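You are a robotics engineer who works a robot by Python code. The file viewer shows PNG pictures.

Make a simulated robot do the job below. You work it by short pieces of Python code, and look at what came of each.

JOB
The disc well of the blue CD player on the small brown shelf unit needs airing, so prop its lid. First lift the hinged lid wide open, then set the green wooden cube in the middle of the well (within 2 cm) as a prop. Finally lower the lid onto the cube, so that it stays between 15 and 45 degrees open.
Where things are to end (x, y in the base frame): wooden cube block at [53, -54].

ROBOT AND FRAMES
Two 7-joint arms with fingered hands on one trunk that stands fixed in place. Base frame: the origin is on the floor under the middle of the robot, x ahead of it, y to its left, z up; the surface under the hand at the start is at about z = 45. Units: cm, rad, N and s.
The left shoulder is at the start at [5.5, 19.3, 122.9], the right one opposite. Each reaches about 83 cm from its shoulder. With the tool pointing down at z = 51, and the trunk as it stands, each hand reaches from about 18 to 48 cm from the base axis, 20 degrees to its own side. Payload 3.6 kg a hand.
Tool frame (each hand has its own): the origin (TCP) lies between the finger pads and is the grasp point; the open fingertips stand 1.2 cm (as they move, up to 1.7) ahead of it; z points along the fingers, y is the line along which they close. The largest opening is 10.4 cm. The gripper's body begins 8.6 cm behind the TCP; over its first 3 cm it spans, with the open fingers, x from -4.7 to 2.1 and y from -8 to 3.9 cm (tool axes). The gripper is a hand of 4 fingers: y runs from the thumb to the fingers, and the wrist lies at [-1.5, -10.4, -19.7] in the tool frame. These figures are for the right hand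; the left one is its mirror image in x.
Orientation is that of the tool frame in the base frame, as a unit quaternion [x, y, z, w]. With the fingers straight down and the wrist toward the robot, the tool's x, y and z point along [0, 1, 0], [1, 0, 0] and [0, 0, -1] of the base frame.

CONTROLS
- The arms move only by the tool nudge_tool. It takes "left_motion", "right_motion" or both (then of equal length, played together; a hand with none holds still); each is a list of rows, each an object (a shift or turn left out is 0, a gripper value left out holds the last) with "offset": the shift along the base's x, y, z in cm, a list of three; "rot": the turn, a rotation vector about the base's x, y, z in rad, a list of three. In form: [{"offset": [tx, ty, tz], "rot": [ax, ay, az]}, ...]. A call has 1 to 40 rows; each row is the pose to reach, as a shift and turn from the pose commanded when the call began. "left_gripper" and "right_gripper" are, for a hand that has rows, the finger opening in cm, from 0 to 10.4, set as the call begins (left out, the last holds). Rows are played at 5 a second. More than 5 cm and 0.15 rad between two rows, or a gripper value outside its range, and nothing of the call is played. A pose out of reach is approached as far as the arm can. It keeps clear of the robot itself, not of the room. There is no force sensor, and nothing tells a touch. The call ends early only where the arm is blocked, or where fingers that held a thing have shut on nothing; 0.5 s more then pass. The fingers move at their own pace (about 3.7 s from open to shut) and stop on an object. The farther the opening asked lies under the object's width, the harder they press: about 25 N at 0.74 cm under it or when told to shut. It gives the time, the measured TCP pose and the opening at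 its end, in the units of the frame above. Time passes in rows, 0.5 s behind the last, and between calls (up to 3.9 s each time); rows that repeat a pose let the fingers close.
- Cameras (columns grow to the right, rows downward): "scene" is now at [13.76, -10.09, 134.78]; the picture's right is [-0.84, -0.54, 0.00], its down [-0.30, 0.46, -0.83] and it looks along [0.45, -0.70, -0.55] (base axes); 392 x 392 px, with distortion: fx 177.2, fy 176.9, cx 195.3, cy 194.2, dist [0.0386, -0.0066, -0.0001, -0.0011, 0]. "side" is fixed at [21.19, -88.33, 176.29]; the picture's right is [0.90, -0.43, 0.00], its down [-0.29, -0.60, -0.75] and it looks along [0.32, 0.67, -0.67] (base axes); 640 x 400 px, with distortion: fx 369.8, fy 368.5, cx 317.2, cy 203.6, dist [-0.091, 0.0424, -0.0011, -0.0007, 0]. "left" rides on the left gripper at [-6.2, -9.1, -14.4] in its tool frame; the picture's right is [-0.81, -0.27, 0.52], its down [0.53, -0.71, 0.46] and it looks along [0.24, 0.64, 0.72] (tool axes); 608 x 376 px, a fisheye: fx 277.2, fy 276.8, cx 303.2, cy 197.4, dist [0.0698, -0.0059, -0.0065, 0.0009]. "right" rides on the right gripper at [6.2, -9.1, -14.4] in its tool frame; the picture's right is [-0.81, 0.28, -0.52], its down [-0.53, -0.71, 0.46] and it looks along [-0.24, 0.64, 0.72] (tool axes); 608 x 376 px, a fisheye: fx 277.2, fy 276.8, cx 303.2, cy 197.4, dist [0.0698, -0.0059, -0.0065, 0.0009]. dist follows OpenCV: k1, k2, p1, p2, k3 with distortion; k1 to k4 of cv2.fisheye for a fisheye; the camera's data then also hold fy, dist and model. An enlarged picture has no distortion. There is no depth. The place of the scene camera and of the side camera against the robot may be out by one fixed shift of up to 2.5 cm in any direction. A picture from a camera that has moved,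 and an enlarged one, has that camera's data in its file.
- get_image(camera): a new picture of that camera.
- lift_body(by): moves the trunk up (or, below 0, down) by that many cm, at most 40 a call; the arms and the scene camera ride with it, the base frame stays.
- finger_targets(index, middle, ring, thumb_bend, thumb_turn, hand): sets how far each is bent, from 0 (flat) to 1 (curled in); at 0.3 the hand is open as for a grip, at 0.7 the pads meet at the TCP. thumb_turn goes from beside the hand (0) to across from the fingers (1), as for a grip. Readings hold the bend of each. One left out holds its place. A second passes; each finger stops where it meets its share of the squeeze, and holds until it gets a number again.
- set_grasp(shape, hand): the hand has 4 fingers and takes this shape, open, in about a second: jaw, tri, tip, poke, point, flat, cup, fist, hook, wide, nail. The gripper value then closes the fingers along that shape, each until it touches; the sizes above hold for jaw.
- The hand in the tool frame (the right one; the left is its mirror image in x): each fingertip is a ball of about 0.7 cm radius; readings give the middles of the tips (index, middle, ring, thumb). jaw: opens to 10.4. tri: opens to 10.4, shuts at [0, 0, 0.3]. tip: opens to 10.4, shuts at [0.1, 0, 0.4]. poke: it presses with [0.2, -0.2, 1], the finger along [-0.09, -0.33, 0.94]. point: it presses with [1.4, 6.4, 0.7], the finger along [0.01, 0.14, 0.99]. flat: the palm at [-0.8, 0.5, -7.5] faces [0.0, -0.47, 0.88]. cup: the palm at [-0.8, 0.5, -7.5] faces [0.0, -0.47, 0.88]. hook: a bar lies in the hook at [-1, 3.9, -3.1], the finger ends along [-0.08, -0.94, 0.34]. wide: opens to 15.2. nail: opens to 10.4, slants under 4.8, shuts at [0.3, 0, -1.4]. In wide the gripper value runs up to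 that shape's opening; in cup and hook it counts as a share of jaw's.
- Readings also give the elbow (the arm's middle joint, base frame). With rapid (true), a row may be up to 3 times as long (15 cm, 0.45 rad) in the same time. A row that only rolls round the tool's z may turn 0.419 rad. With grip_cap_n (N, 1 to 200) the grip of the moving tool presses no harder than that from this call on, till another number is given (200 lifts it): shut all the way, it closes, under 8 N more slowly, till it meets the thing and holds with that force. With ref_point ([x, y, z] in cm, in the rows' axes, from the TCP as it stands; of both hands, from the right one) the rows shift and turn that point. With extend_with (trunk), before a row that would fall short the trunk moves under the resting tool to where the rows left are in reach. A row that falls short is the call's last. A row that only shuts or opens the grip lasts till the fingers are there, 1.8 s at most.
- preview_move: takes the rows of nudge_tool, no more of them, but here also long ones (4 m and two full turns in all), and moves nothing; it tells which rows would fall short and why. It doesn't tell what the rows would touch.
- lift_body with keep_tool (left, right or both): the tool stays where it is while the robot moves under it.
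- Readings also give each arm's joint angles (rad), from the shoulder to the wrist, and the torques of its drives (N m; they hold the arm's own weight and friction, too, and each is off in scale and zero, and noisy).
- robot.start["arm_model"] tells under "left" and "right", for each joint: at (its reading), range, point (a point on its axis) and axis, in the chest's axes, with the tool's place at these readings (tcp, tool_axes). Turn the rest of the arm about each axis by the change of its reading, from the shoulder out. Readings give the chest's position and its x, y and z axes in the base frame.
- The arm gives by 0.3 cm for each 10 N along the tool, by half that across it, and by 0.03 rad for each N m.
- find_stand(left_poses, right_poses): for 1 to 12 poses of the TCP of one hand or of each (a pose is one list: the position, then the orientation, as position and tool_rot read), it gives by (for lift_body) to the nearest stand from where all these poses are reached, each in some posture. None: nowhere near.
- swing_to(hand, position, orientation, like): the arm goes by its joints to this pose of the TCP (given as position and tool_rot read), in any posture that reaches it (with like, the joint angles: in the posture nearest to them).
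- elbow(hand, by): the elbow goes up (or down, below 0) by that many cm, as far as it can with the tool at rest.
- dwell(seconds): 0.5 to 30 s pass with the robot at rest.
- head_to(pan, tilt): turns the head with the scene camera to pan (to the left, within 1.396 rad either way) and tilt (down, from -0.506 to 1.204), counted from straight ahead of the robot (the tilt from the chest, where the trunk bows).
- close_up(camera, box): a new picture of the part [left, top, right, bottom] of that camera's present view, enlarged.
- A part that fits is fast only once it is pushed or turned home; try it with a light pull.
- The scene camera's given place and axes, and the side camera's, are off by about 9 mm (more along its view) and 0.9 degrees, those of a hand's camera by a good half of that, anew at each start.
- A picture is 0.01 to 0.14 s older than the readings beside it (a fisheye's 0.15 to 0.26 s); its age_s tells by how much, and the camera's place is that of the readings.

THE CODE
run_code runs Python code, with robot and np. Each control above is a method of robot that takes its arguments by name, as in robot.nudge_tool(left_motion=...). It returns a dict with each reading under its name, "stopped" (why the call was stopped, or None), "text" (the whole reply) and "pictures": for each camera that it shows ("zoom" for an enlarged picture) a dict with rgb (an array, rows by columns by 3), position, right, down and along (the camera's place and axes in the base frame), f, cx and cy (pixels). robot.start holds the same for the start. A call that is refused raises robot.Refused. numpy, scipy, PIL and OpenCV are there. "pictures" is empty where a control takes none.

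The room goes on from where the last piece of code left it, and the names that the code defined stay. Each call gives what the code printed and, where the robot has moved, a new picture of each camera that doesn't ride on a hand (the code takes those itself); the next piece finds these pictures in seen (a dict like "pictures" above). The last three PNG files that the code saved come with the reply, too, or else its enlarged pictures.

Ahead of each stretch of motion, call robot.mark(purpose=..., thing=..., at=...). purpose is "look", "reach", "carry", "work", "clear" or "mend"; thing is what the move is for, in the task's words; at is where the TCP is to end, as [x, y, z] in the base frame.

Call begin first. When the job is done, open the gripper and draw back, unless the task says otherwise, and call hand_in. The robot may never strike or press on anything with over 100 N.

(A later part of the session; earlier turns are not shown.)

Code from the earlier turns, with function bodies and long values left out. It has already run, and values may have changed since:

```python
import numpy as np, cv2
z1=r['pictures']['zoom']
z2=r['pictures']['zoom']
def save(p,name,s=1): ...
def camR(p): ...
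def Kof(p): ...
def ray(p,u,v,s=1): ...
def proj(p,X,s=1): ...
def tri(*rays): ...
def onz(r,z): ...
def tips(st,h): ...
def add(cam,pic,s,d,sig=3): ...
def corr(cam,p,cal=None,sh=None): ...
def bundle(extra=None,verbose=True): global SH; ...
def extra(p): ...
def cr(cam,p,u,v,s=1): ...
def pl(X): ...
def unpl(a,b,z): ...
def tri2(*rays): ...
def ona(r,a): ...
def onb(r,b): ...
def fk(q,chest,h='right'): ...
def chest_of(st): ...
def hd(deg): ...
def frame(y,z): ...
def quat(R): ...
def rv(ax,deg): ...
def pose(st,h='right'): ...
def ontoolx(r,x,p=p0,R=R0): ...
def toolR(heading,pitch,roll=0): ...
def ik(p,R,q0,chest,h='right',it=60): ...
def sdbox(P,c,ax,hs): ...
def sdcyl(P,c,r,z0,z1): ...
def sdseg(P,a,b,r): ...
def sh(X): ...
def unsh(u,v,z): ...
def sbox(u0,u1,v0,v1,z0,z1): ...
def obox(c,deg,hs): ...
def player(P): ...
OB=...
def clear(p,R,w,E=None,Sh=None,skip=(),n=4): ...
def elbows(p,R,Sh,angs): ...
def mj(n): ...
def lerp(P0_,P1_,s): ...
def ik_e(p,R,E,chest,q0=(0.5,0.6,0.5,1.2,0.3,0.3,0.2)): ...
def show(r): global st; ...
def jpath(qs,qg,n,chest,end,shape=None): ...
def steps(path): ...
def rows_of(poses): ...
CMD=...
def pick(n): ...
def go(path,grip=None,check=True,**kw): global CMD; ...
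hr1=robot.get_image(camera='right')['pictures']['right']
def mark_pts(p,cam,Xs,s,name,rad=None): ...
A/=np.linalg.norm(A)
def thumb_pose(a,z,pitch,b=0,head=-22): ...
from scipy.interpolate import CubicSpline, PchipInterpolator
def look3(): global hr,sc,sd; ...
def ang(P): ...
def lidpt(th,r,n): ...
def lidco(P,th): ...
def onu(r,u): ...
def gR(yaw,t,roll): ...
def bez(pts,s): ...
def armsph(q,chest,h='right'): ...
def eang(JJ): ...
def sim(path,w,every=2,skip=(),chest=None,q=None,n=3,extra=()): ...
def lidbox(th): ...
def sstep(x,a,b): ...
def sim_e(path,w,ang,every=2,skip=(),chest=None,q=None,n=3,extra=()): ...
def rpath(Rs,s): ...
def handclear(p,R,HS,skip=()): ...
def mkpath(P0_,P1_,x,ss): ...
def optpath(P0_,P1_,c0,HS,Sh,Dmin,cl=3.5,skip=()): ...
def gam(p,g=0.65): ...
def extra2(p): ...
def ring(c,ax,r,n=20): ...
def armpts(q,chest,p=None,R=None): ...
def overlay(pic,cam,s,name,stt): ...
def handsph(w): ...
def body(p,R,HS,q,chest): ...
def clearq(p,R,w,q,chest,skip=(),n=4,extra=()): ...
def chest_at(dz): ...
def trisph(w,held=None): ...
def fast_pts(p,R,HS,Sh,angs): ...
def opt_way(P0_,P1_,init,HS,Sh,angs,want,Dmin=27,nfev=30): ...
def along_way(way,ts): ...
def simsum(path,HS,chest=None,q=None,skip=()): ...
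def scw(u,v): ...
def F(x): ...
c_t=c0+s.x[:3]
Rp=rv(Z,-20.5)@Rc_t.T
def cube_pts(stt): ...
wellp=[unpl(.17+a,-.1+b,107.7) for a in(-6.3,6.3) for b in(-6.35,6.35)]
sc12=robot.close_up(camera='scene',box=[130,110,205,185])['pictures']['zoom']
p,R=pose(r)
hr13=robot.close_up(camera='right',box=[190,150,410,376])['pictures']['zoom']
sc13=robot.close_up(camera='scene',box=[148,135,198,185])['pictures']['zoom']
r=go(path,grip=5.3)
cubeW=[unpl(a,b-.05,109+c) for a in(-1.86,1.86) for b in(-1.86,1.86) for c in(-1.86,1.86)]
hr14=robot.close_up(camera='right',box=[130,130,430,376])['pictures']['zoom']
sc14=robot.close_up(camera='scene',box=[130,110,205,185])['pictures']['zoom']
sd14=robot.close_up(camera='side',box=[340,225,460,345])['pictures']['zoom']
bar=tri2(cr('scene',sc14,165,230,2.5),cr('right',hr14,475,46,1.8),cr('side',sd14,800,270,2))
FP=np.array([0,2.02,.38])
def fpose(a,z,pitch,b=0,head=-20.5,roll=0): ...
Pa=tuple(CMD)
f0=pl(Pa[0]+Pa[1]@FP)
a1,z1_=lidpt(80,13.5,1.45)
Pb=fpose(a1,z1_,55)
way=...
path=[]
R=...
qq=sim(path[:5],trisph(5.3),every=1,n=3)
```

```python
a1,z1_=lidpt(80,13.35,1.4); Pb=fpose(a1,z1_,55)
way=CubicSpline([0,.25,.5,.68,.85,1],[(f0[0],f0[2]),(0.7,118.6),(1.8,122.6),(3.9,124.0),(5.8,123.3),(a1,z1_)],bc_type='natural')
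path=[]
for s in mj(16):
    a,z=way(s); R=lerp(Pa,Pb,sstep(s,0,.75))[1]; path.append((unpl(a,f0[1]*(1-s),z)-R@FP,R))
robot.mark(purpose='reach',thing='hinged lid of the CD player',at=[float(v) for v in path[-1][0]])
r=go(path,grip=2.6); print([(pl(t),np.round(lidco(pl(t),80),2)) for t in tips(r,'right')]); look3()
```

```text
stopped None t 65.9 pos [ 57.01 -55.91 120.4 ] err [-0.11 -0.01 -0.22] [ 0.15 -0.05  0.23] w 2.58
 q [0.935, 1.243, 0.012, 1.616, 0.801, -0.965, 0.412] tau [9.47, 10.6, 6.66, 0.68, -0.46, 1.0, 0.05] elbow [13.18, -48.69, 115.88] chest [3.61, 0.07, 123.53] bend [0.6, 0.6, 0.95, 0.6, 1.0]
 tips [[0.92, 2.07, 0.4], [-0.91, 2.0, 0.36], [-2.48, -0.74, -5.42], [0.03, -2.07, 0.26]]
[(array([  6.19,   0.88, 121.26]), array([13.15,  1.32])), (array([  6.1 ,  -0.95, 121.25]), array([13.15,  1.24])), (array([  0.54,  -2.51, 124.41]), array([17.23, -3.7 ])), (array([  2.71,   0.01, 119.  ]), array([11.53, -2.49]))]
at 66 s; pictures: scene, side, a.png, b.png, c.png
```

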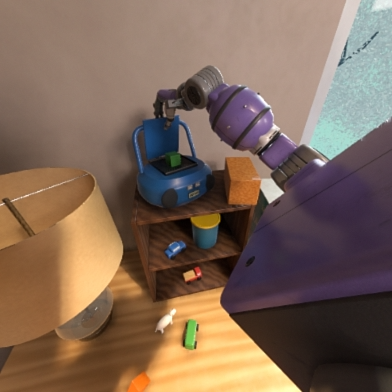

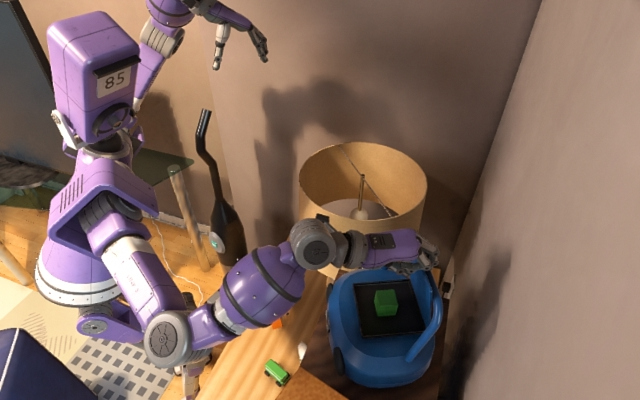

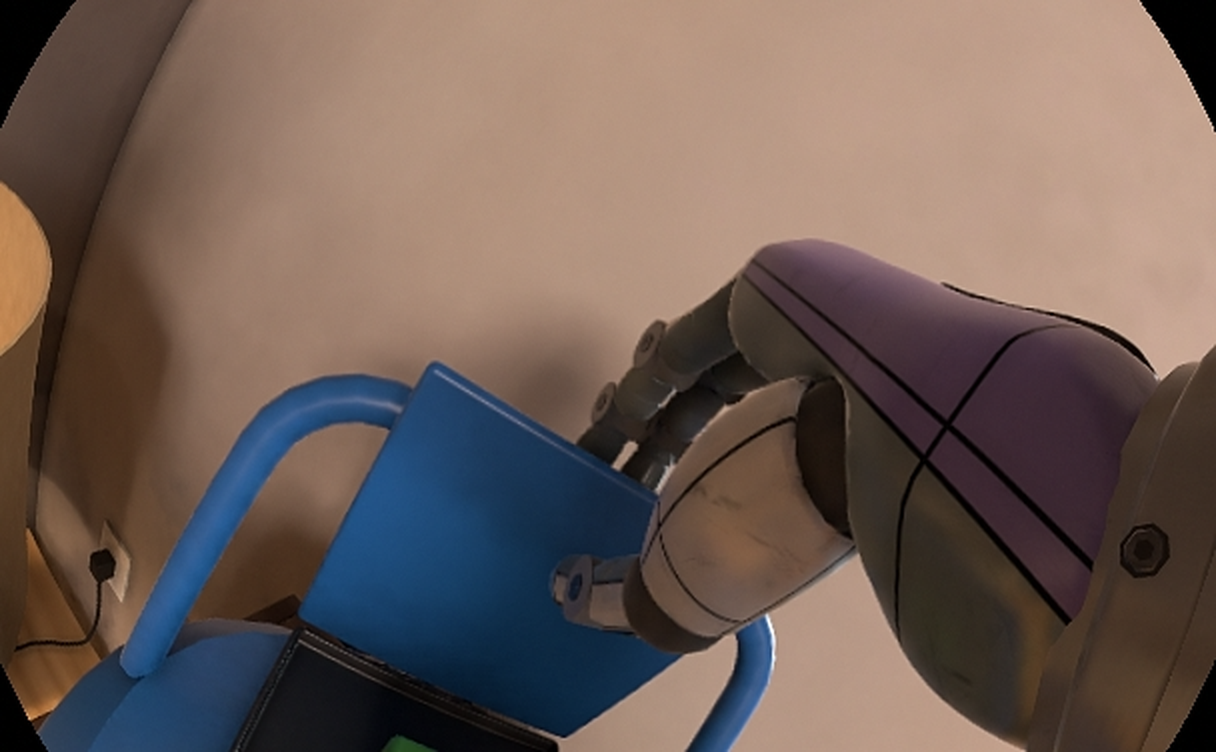

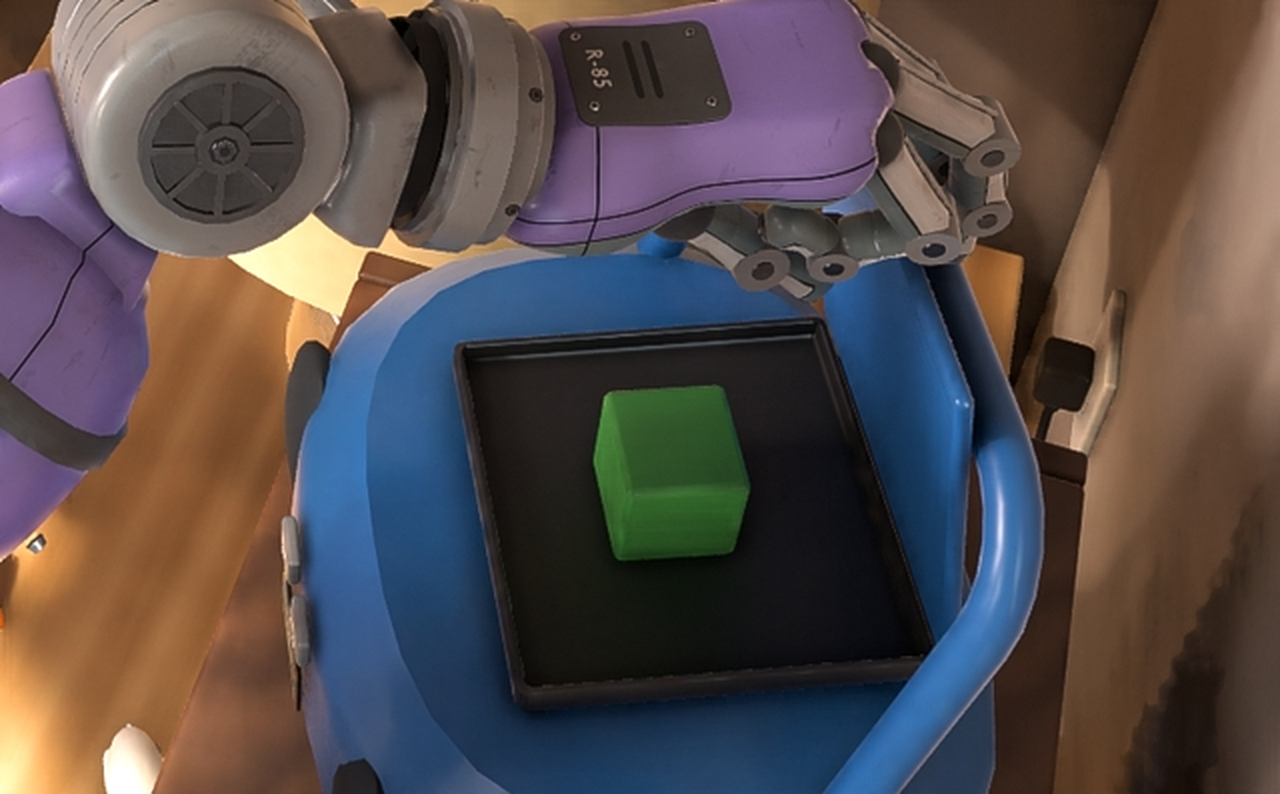

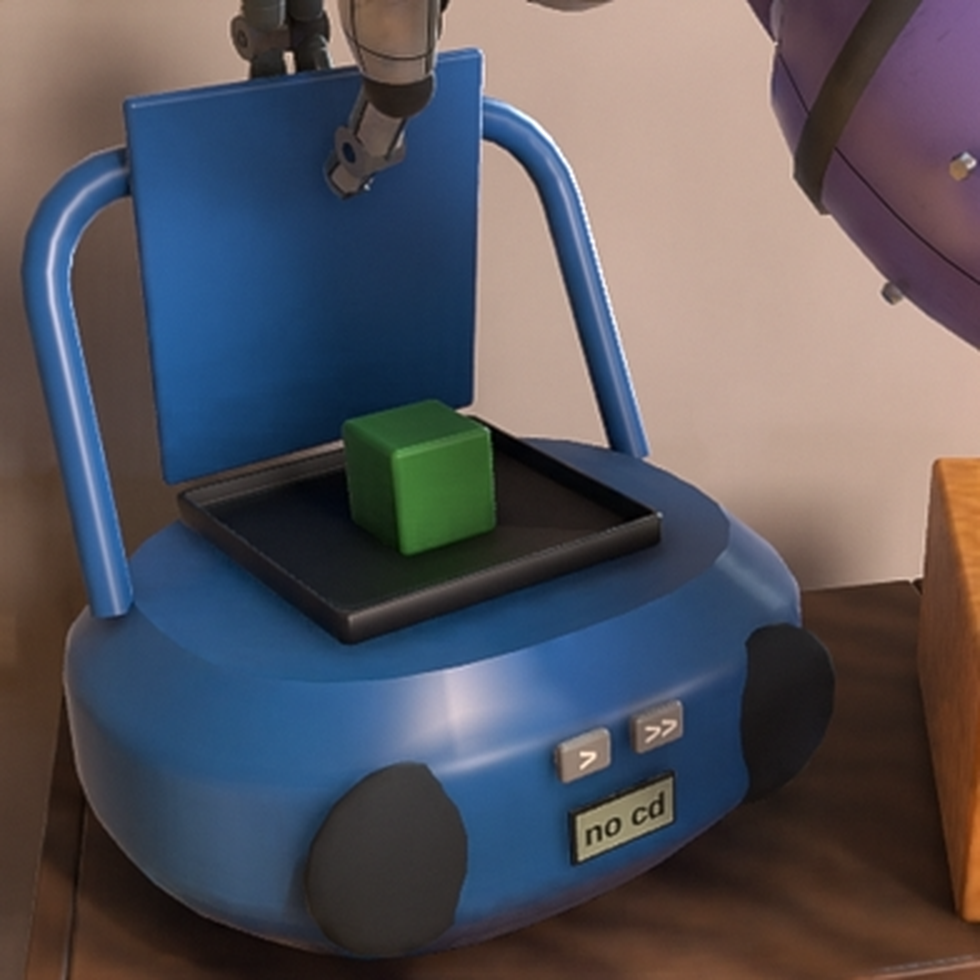

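```python
sd_b,sc_b=sd,sc
cc={n:pl(tri(cr('scene',sc,*a,2.5),cr('side',sd,*b,2))[0]) for n,(a,b) in {'TFL':((396,450),(607,393)),'TFR':((490,427),(630,492)),'TBL':((344,423),(720,387)),'TBR':((437,401),(748,485))}.items()}; print(cc, np.mean(list(cc.values()),0))
cub=np.mean(list(cc.values()),0); print('cube centre base',unpl(*cub))
path=[]
for s in mj(17):
    th=80+(35.5-80)*s
    path.append(fpose(*lidpt(th,13.35-.75*sstep(s,.08,.6),1.4-.42*min(1,s*8)),55-19*s))
rs=simsum(path,trisph(2.6),skip=('lid',)); print(rs)
robot.mark(purpose='work',thing='hinged lid of the CD player',at=[float(v) for v in path[-1][0]])
if all(d>=2 for d,k,n in rs[4] if k not in('handle','cube')):
    r=go(path); print([(pl(t),np.round(lidco(pl(t),35.5),2)) for t in tips(r,'right')]); look3()
    for th in (30,32,34,36,38): print(th,proj(corr('side',sd),unpl(lidpt(th,14,0)[0],-6.7,lidpt(th,14,0)[1]),2),proj(corr('scene',sc),unpl(lidpt(th,14,0)[0],6.55,lidpt(th,14,0)[1]),2.5))
```

```text
{'TFL': array([ -2.19,   1.81, 110.93]), 'TFR': array([ -2.26,  -1.91, 110.91]), 'TBL': array([  1.55,   1.79, 110.79]), 'TBR': array([  1.48,  -1.96, 110.8 ])} [ -0.36  -0.07 110.86]
cube centre base [ 52.66 -54.36 110.86]
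(array([ 0.23,  0.78,  0.68,  2.06,  0.49, -0.69,  0.35]), np.float64(2.06), np.float64(-0.97), 40, [(0.1, 'handle', 'middle'), (2.5, 'cube', 'thumb'), (4.2, 'rim', 'thumb'), (5.1, 'player', 'thumb'), (8.0, 'wall', 'middle'), (8.3, 'diaper', 'fore'), (10.2, 'box', 'fore'), (15.7, 'top', 'fore')])
stopped None t 69.7 pos [ 49.15 -52.91 114.51] err [-0.1   0.12 -0.27] [ 0.13 -0.11  0.28] w 2.57
 q [0.225, 0.777, 0.682, 2.063, 0.49, -0.681, 0.349] tau [5.08, 10.3, 4.98, 2.13, -0.31, 1.03, 0.0] elbow [4.25, -42.52, 101.77] chest [3.63, 0.07, 123.48] bend [0.6, 0.6, 0.95, 0.6, 1.0]
 tips [[0.92, 2.07, 0.4], [-0.91, 2.0, 0.36], [-2.48, -0.74, -5.42], [0.03, -2.07, 0.26]]
[(array([ -2.61,   1.  , 115.95]), array([12.53,  0.73])), (array([ -2.69,  -0.83, 115.92]), array([12.58,  0.65])), (array([ -8.98,  -2.38, 117.09]), array([18.38, -2.05])), (array([ -5.16,   0.13, 112.68]), array([12.71, -3.41]))]
30 [[588.41 564.71]] [[294.45 383.46]]
32 [[598.61 556.01]] [[288.86 367.86]]
34 [[609.36 547.38]] [[283.08 352.38]]
36 [[620.65 538.82]] [[277.11 337.07]]
38 [[632.47 530.36]] [[270.97 321.96]]
at 70 s; pictures: scene, side, a.png, b.png, c.png
```

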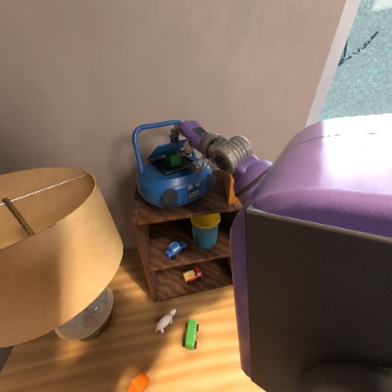

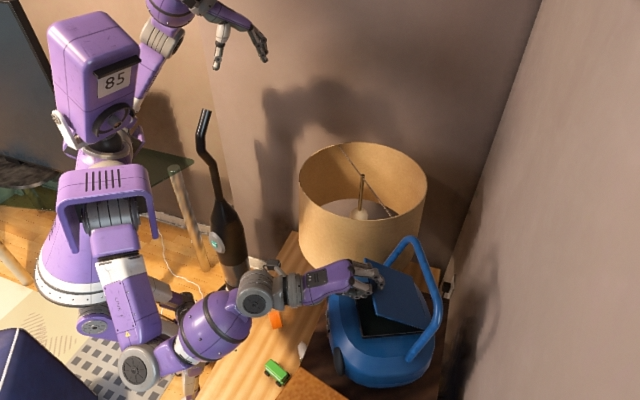

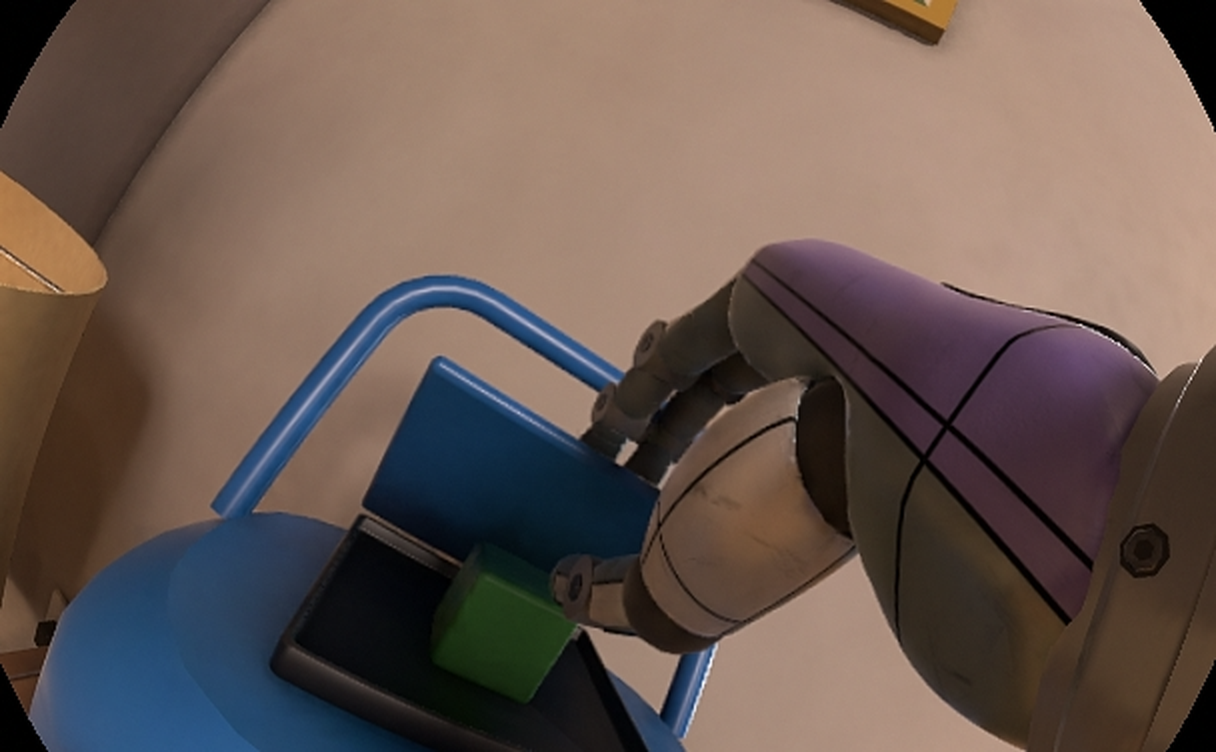

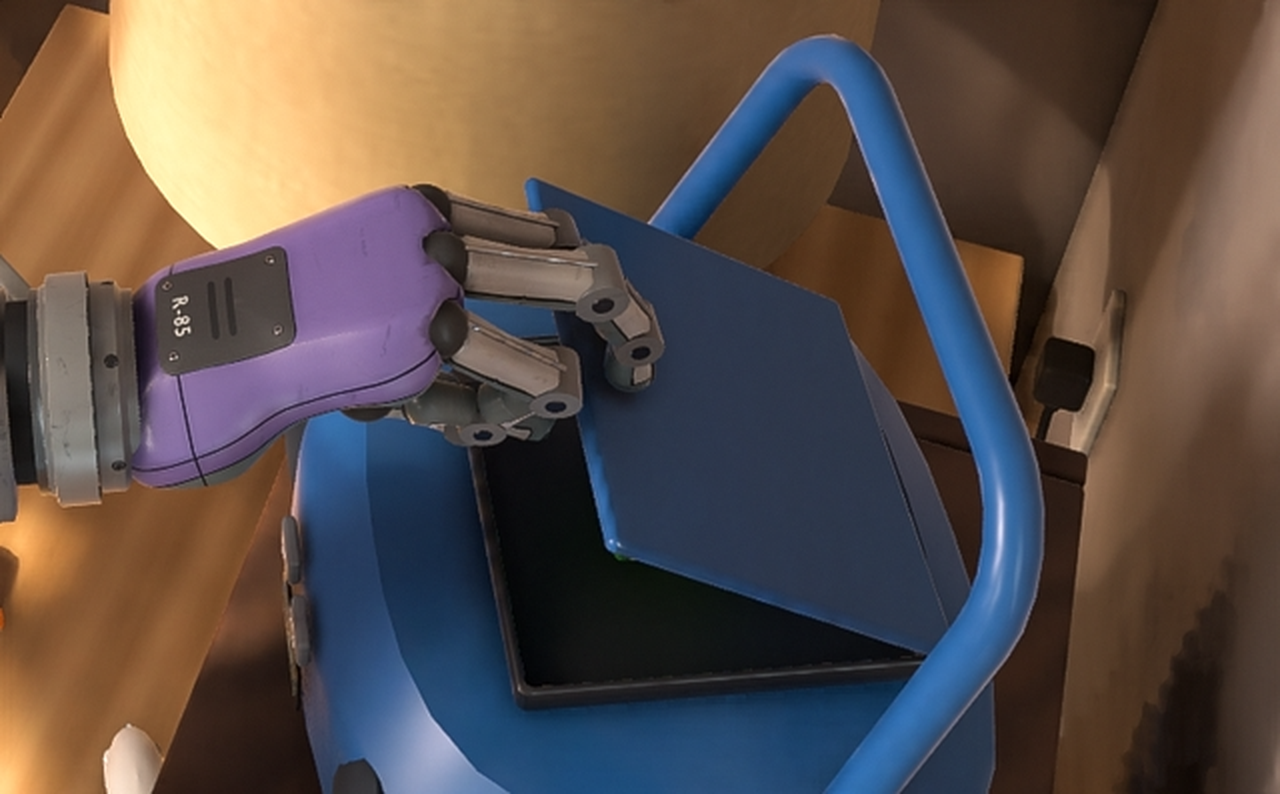

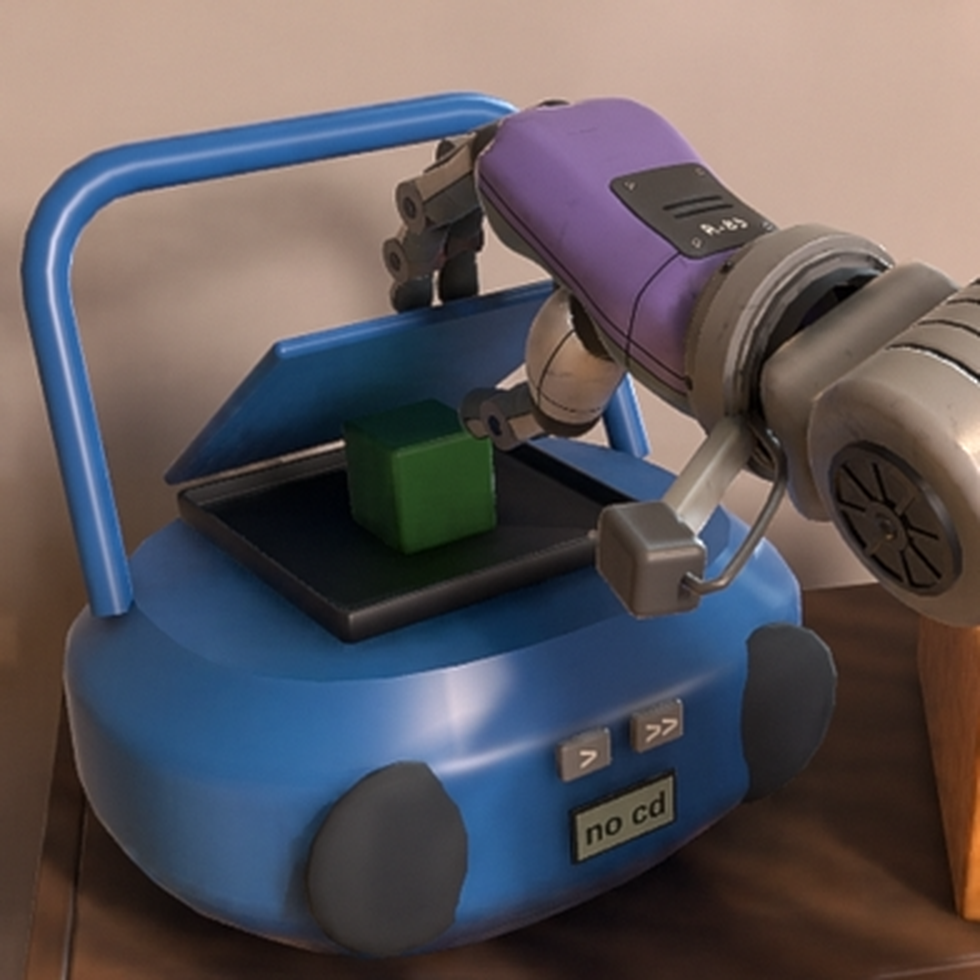

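```python
path=[fpose(*lidpt(35.5+(28.8-35.5)*s,12.6,.98),36-2*s) for s in (.2,.45,.68,.86,1)]
robot.mark(purpose='work',thing='hinged lid of the CD player',at=[float(v) for v in path[-1][0]])
r=go(path); print([(pl(t),np.round(lidco(pl(t),28.8),2)) for t in tips(r,'right')]); look3()
hrz=robot.close_up(camera='right',box=[160,160,330,360])['pictures']['zoom']; save(gam(hrz,.5),'a.png',1.8)
for th in (27,28,29,30,31): print(th,proj(corr('side',sd),unpl(lidpt(th,14,0)[0],-6.7,lidpt(th,14,0)[1]),2),proj(corr('scene',sc),unpl(lidpt(th,14,0)[0],6.55,lidpt(th,14,0)[1]),2.5))
```

```text
stopped None t 71.1 pos [ 48.44 -52.65 113.51] err [-0.03  0.1  -0.04] [-0.12 -0.02  0.24] w 2.64
 q [0.185, 0.716, 0.698, 2.082, 0.469, -0.607, 0.326] tau [3.2, 8.25, 3.46, 1.66, -0.04, 0.3, -0.02] elbow [3.57, -40.99, 100.35] chest [3.63, 0.08, 123.48] bend [0.57, 0.58, 0.95, 0.6, 1.0]
 tips [[0.89, 2.18, 0.49], [-0.89, 2.29, 0.51], [-2.48, -0.74, -5.42], [0.03, -2.07, 0.26]]
[(array([ -3.28,   0.98, 115.04]), array([12.51,  1.07])), (array([ -3.21,  -0.8 , 115.13]), array([12.49,  1.17])), (array([ -9.83,  -2.37, 115.93]), array([18.67, -1.31])), (array([ -5.85,   0.12, 111.65]), array([13.13, -3.14]))]
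27 [[574.17 577.85]] [[303.12 407.18]]
28 [[578.78 573.46]] [[300.51 399.3 ]]
29 [[583.52 569.08]] [[297.85 391.44]]
30 [[588.41 564.71]] [[295.14 383.6 ]]
31 [[593.44 560.35]] [[292.37 375.78]]
at 71 s; pictures: scene, side, b.png, c.png, a.png
```

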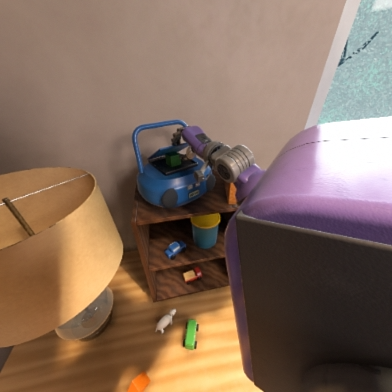

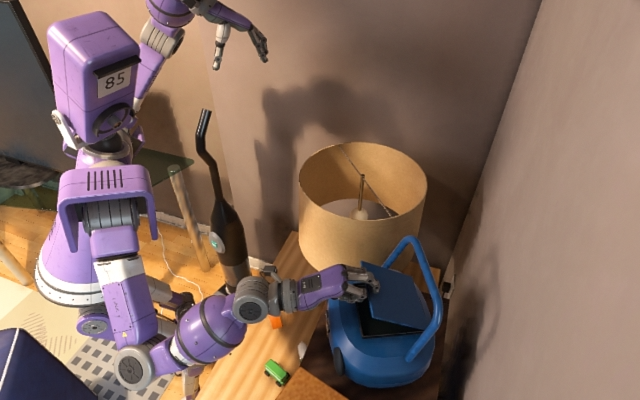

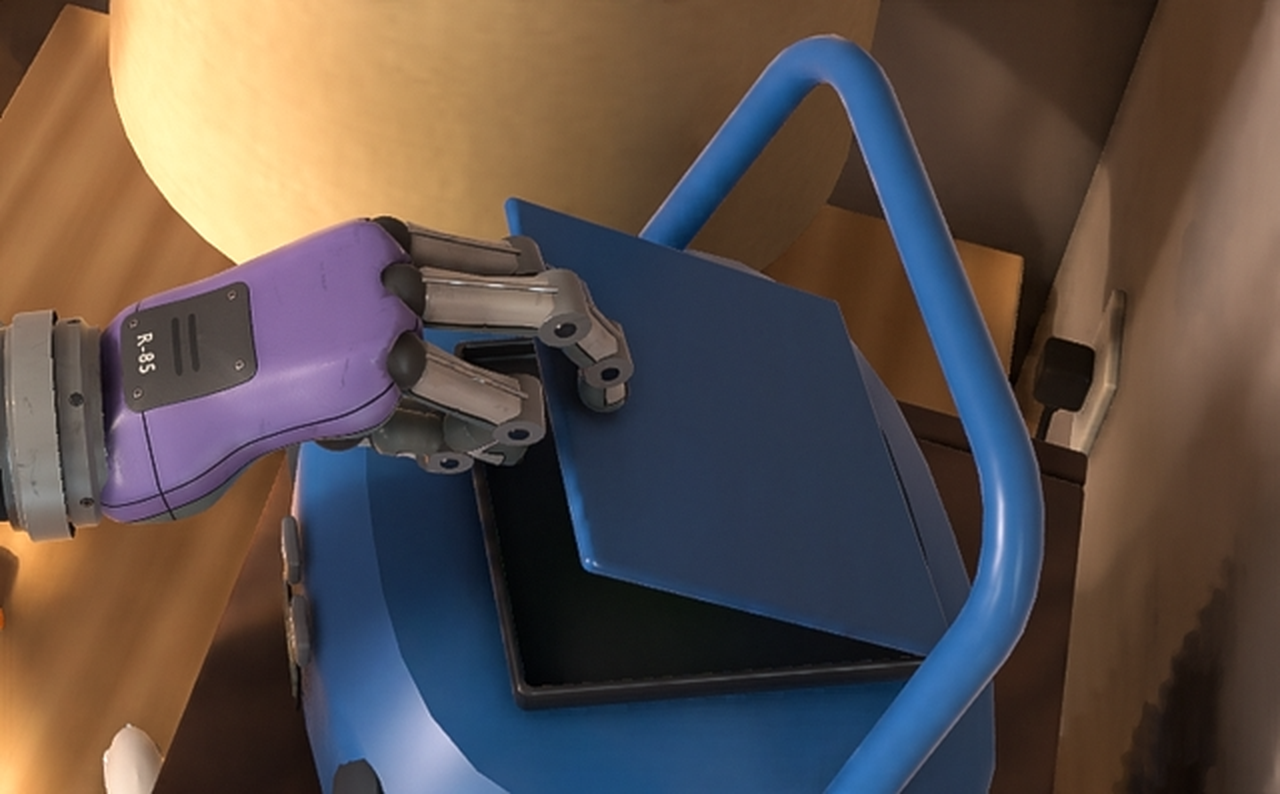

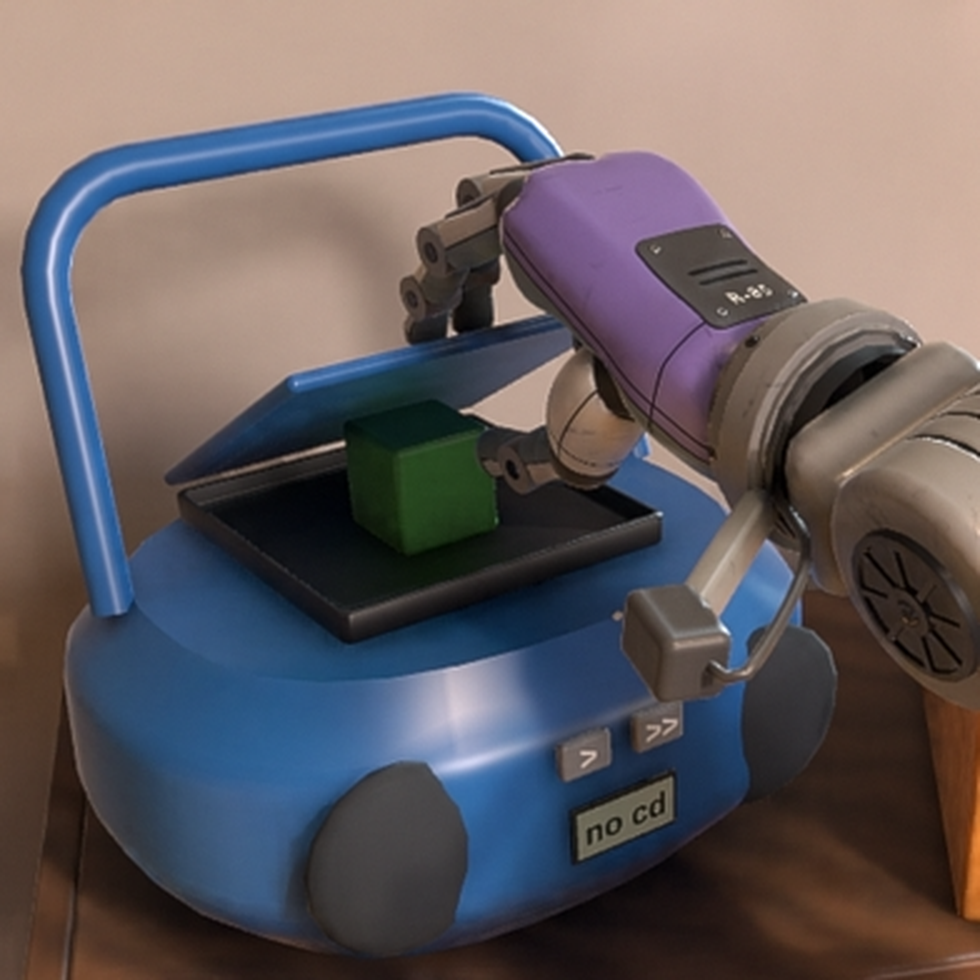

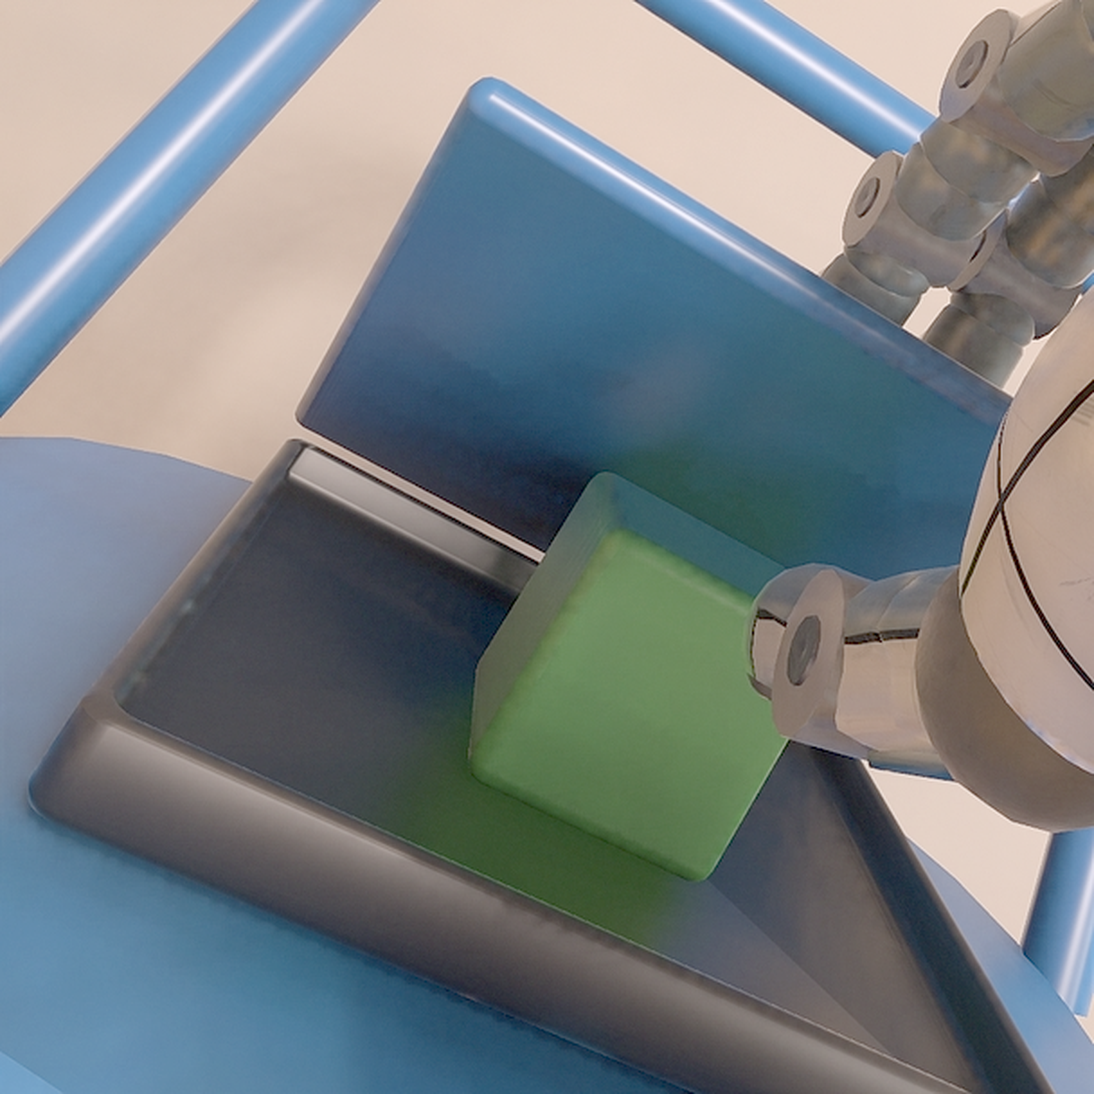

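```python
sd_c,sc_c=sd,sc
bar0=tri2(cr('scene',z1,75,43),cr('scene',z1,140,33),cr('side',z2,362,70),cr('side',z2,392,158),cr('right',hr1,500,470,2)); print('bar at start',bar0)
bar1=tri2(cr('scene',sc,200,148,2.5),cr('scene',sc,400,120,2.5),cr('side',sd,900,170,2),cr('side',sd,970,350,2)); print('bar now',bar1)
OB['lid']=lidbox(30); OB['handle']=lambda P: np.minimum.reduce([sdseg(P,unpl(bar1[0][0],-9,bar1[0][2]),unpl(bar1[0][0],9,bar1[0][2]),.8),sdseg(P,unpl(2.1,-11.1,106),unpl(6,-10,118.5),.85),sdseg(P,unpl(2.1,11.1,106),unpl(6,10,118.5),.85)])
FP=np.array([0,3.03,.37])
Pa=tuple(CMD); f0=pl(Pa[0]+Pa[1]@FP); r0,n0=lidco(f0,30); print(f0,r0,n0)
ba,bz=bar1[0][0],bar1[0][2]
Pb=fpose(ba+2.1,bz-.1,60)
pts=np.array([(f0[0],f0[2]),lidpt(30,r0+2.0,n0+.5),lidpt(30,r0+3.6,n0+2.4),lidpt(30,r0+3.2,n0+5.6),(1.2,122.3),(ba-.5,bz+2.9),(ba+1.7,bz+1.7),(ba+2.1,bz-.1)])
d=np.r_[0,np.cumsum(np.linalg.norm(np.diff(pts,axis=0),axis=1)**.6)]; way=CubicSpline(d/d[-1],pts,bc_type='natural')
path=[(Pa[0]+[0,0,.15],Pa[1]),(Pa[0]+[0,0,.25],Pa[1])]
for s in mj(22):
    a,z=way(s); R=lerp(Pa,Pb,sstep(s,.2,.8))[1]; path.append((unpl(a,0,z+.25*(1-s)**4)-R@FP,R))
print(steps(path).max(0)); rs=simsum(path,trisph(4.6)); print(rs)
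robot.mark(purpose='clear',thing='hinged lid of the CD player',at=[float(v) for v in path[10][0]])
if rs[4][0][0]>=.3:
    r=go(path[:11],grip=4.6)
    robot.mark(purpose='reach',thing='carry handle of the CD player',at=[float(v) for v in path[-1][0]])
    r=go(path[11:]); print([pl(t) for t in tips(r,'right')]); look3()
```

```text
bar at start (array([  1.65,   0.  , 119.99]), [0.16, 0.02, 0.08, 0.0, 0.16])
bar now (array([  6.29,   0.  , 119.52]), [0.08, 0.08, 0.0, 0.0])
[ -2.84  -0.   115.85] 12.557297143951429 1.7241389674474759
[1.61 0.08]
(array([ 0.08,  1.87,  0.23,  1.52,  1.07, -0.49,  0.89]), np.float64(2.17), np.float64(-0.98), 105, [(0.5, 'handle', 'index'), (0.7, 'lid', 'middle'), (2.2, 'rim', 'thumb'), (3.1, 'player', 'thumb'), (3.2, 'cube', 'thumb'), (6.0, 'wall', 'middle'), (7.9, 'diaper', 'fore'), (10.3, 'box', 'flange')])
stopped None t 73.7 pos [ 47.62 -52.5  119.61] err [-0.13 -0.02 -0.24] [-0.03 -0.07  0.17] w 4.58
 q [0.22, 0.909, 0.78, 2.124, 0.6, -0.866, 0.401] tau [5.66, 11.64, 5.23, 1.03, -0.34, 0.88, 0.09] elbow [4.79, -45.28, 105.27] chest [3.63, 0.07, 123.48] bend [0.52, 0.52, 0.95, 0.53, 1.0]
 tips [[0.82, 3.02, 0.4], [-0.81, 3.04, 0.41], [-2.48, -0.74, -5.42], [-0.05, -3.13, 0.33]]
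stopped None t 76.6 pos [ 58.27 -56.31 118.14] err [ 0.   -0.   -0.09] [ 0.02 -0.07 -0.07] w 4.58
 q [0.051, 1.85, 0.278, 1.518, 1.042, -0.506, 0.885] tau [10.19, 11.71, 7.4, -3.69, -0.42, 0.6, 0.07] elbow [11.19, -49.19, 130.77] chest [3.67, -0.03, 123.79] bend [0.52, 0.52, 0.95, 0.53, 1.0]
 tips [[0.82, 3.02, 0.4], [-0.81, 3.04, 0.41], [-2.48, -0.74, -5.42], [-0.05, -3.13, 0.33]]
[array([  8.4 ,   0.81, 119.31]), array([  8.41,  -0.82, 119.31]), array([  2.2 ,  -2.43, 122.46]), array([  3.04,  -0.  , 116.29])]
at 77 s; pictures: scene, side, a.png, b.png, c.png
```

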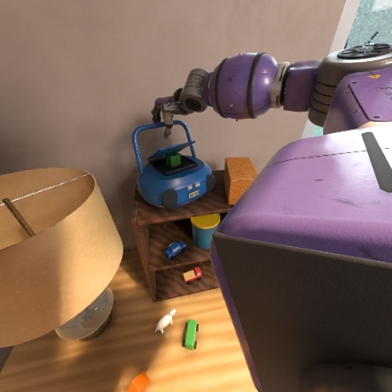

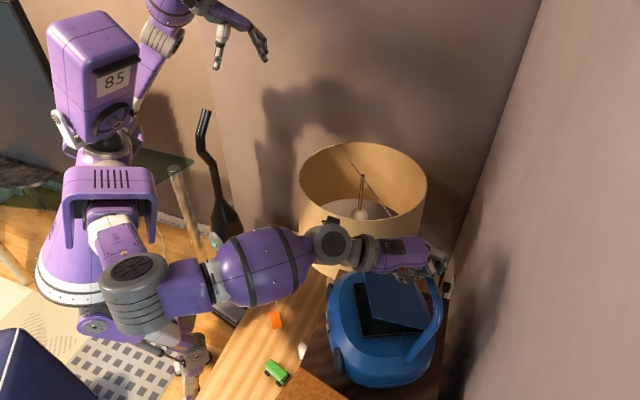

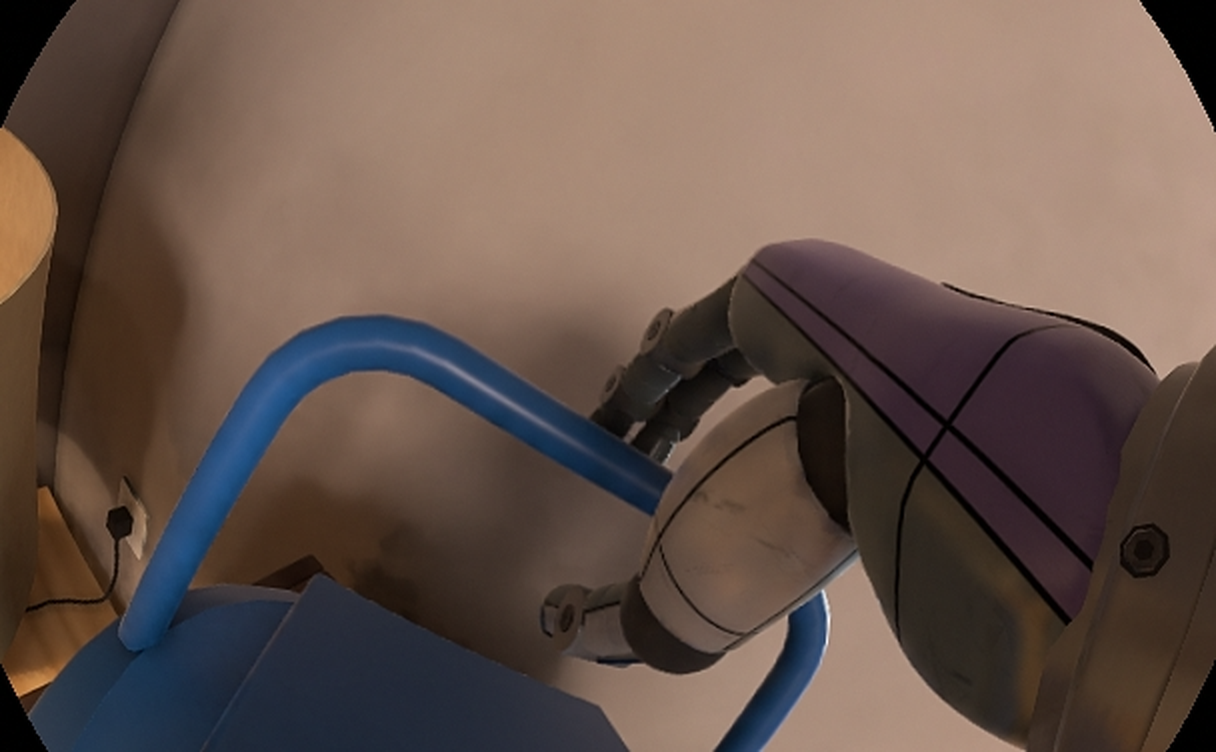

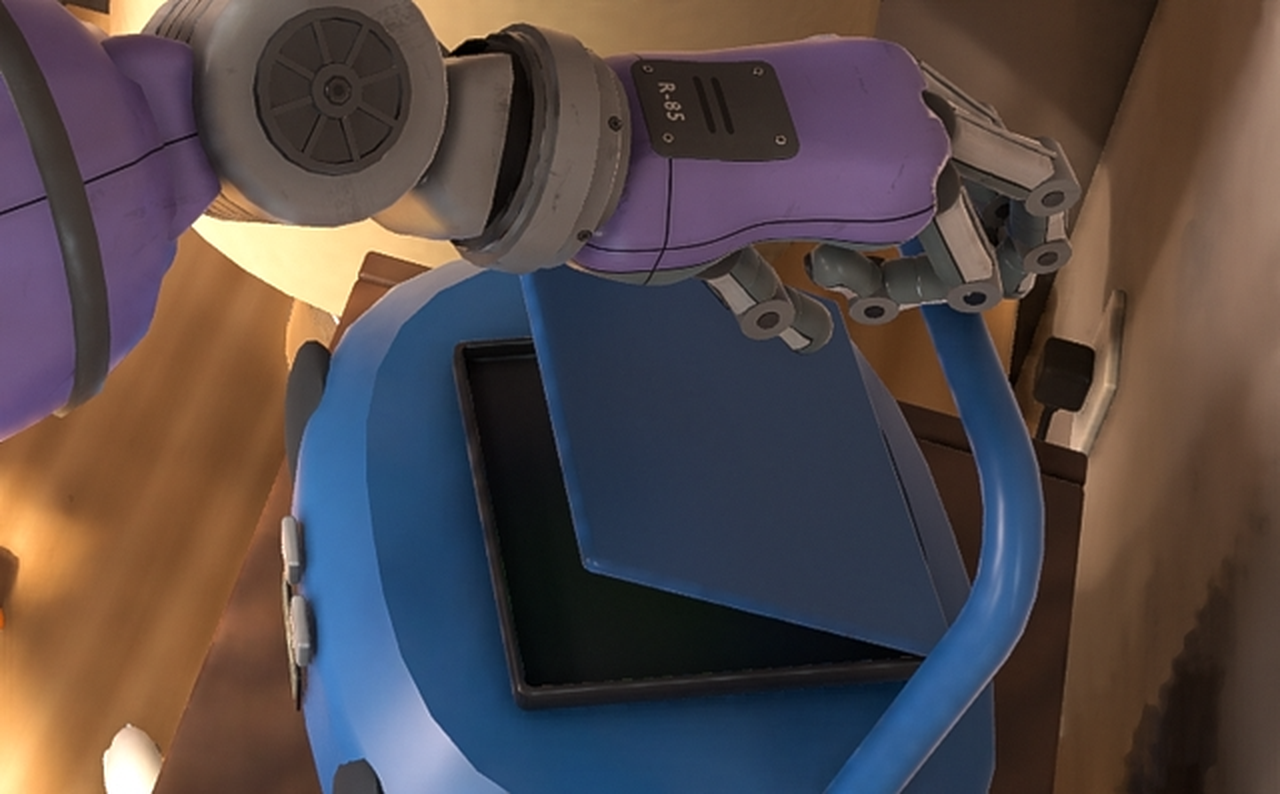

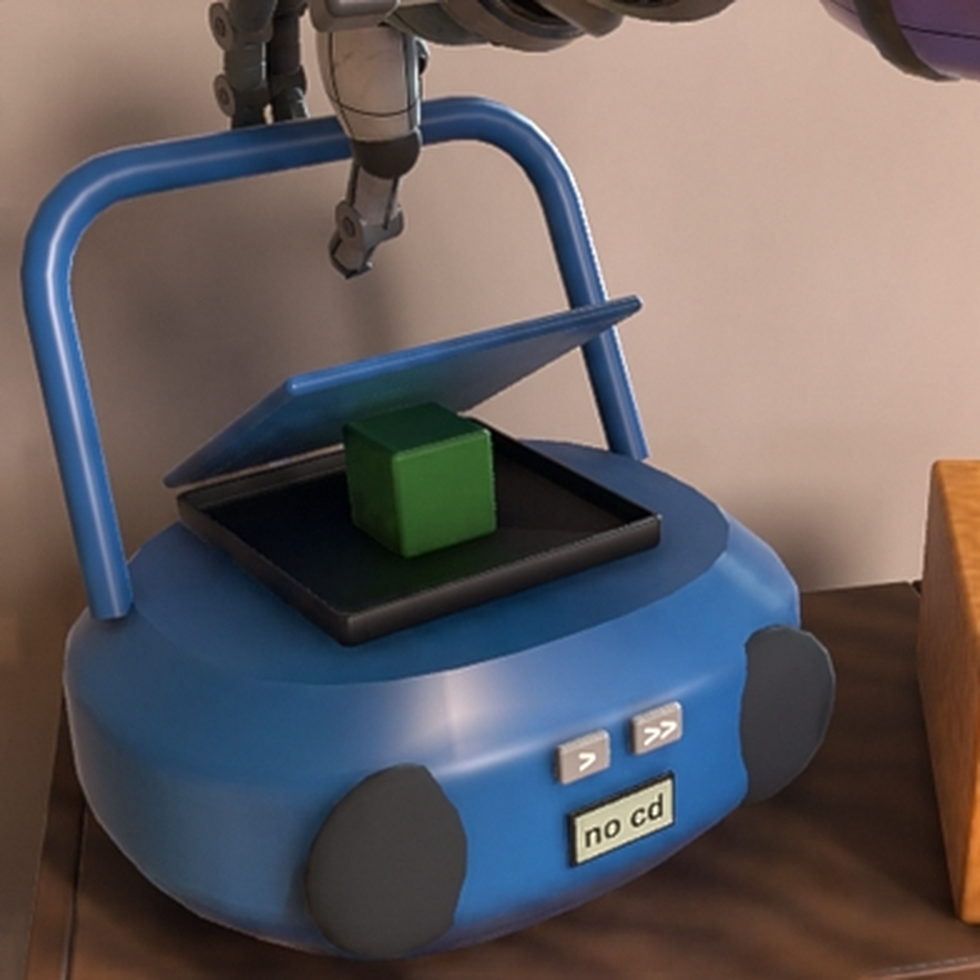

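```python
path=[]
for s in mj(9):
    a=ba+2.1+(3.45-ba-2.1)*s; ab=min(a-1.5,ba)
    path.append(fpose(a,120.1-(ab-2.0)**2/(2*14.2),60))
print(simsum(path,trisph(4.6),skip=('handle',)))
robot.mark(purpose='work',thing='carry handle of the CD player',at=[float(v) for v in path[-1][0]])
r=go(path); print([pl(t) for t in tips(r,'right')]); look3()
```

```text
(array([ 0.46,  1.44,  0.3 ,  1.74,  0.91, -0.93,  0.59]), np.float64(1.74), np.float64(-0.93), 70, [(2.1, 'lid', 'thumb'), (4.5, 'cube', 'thumb'), (6.2, 'wall', 'middle'), (7.6, 'rim', 'thumb'), (8.5, 'player', 'thumb'), (16.4, 'box', 'fore'), (19.5, 'diaper', 'elbow'), (20.4, 'top', 'thumb')])
stopped None t 78.9 pos [ 53.86 -54.59 118.62] err [ 0.23  0.03 -0.29] [ 0.04 -0.16  0.11] w 4.58
 q [0.433, 1.461, 0.304, 1.738, 0.916, -0.904, 0.609] tau [7.21, 13.58, 6.87, -1.47, -0.35, 0.78, 0.05] elbow [8.5, -50.61, 120.63] chest [3.69, -0.04, 123.79] bend [0.52, 0.52, 0.95, 0.53, 1.0]
 tips [[0.87, 3.2, 0.38], [-0.95, 3.13, 0.43], [-2.48, -0.74, -5.42], [-0.05, -3.13, 0.33]]
[array([  3.81,   0.98, 119.9 ]), array([  3.77,  -0.84, 119.82]), array([ -2.53,  -2.34, 122.93]), array([ -1.69,   0.09, 116.76])]
at 79 s; pictures: scene, side, a.png, b.png, c.png
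```

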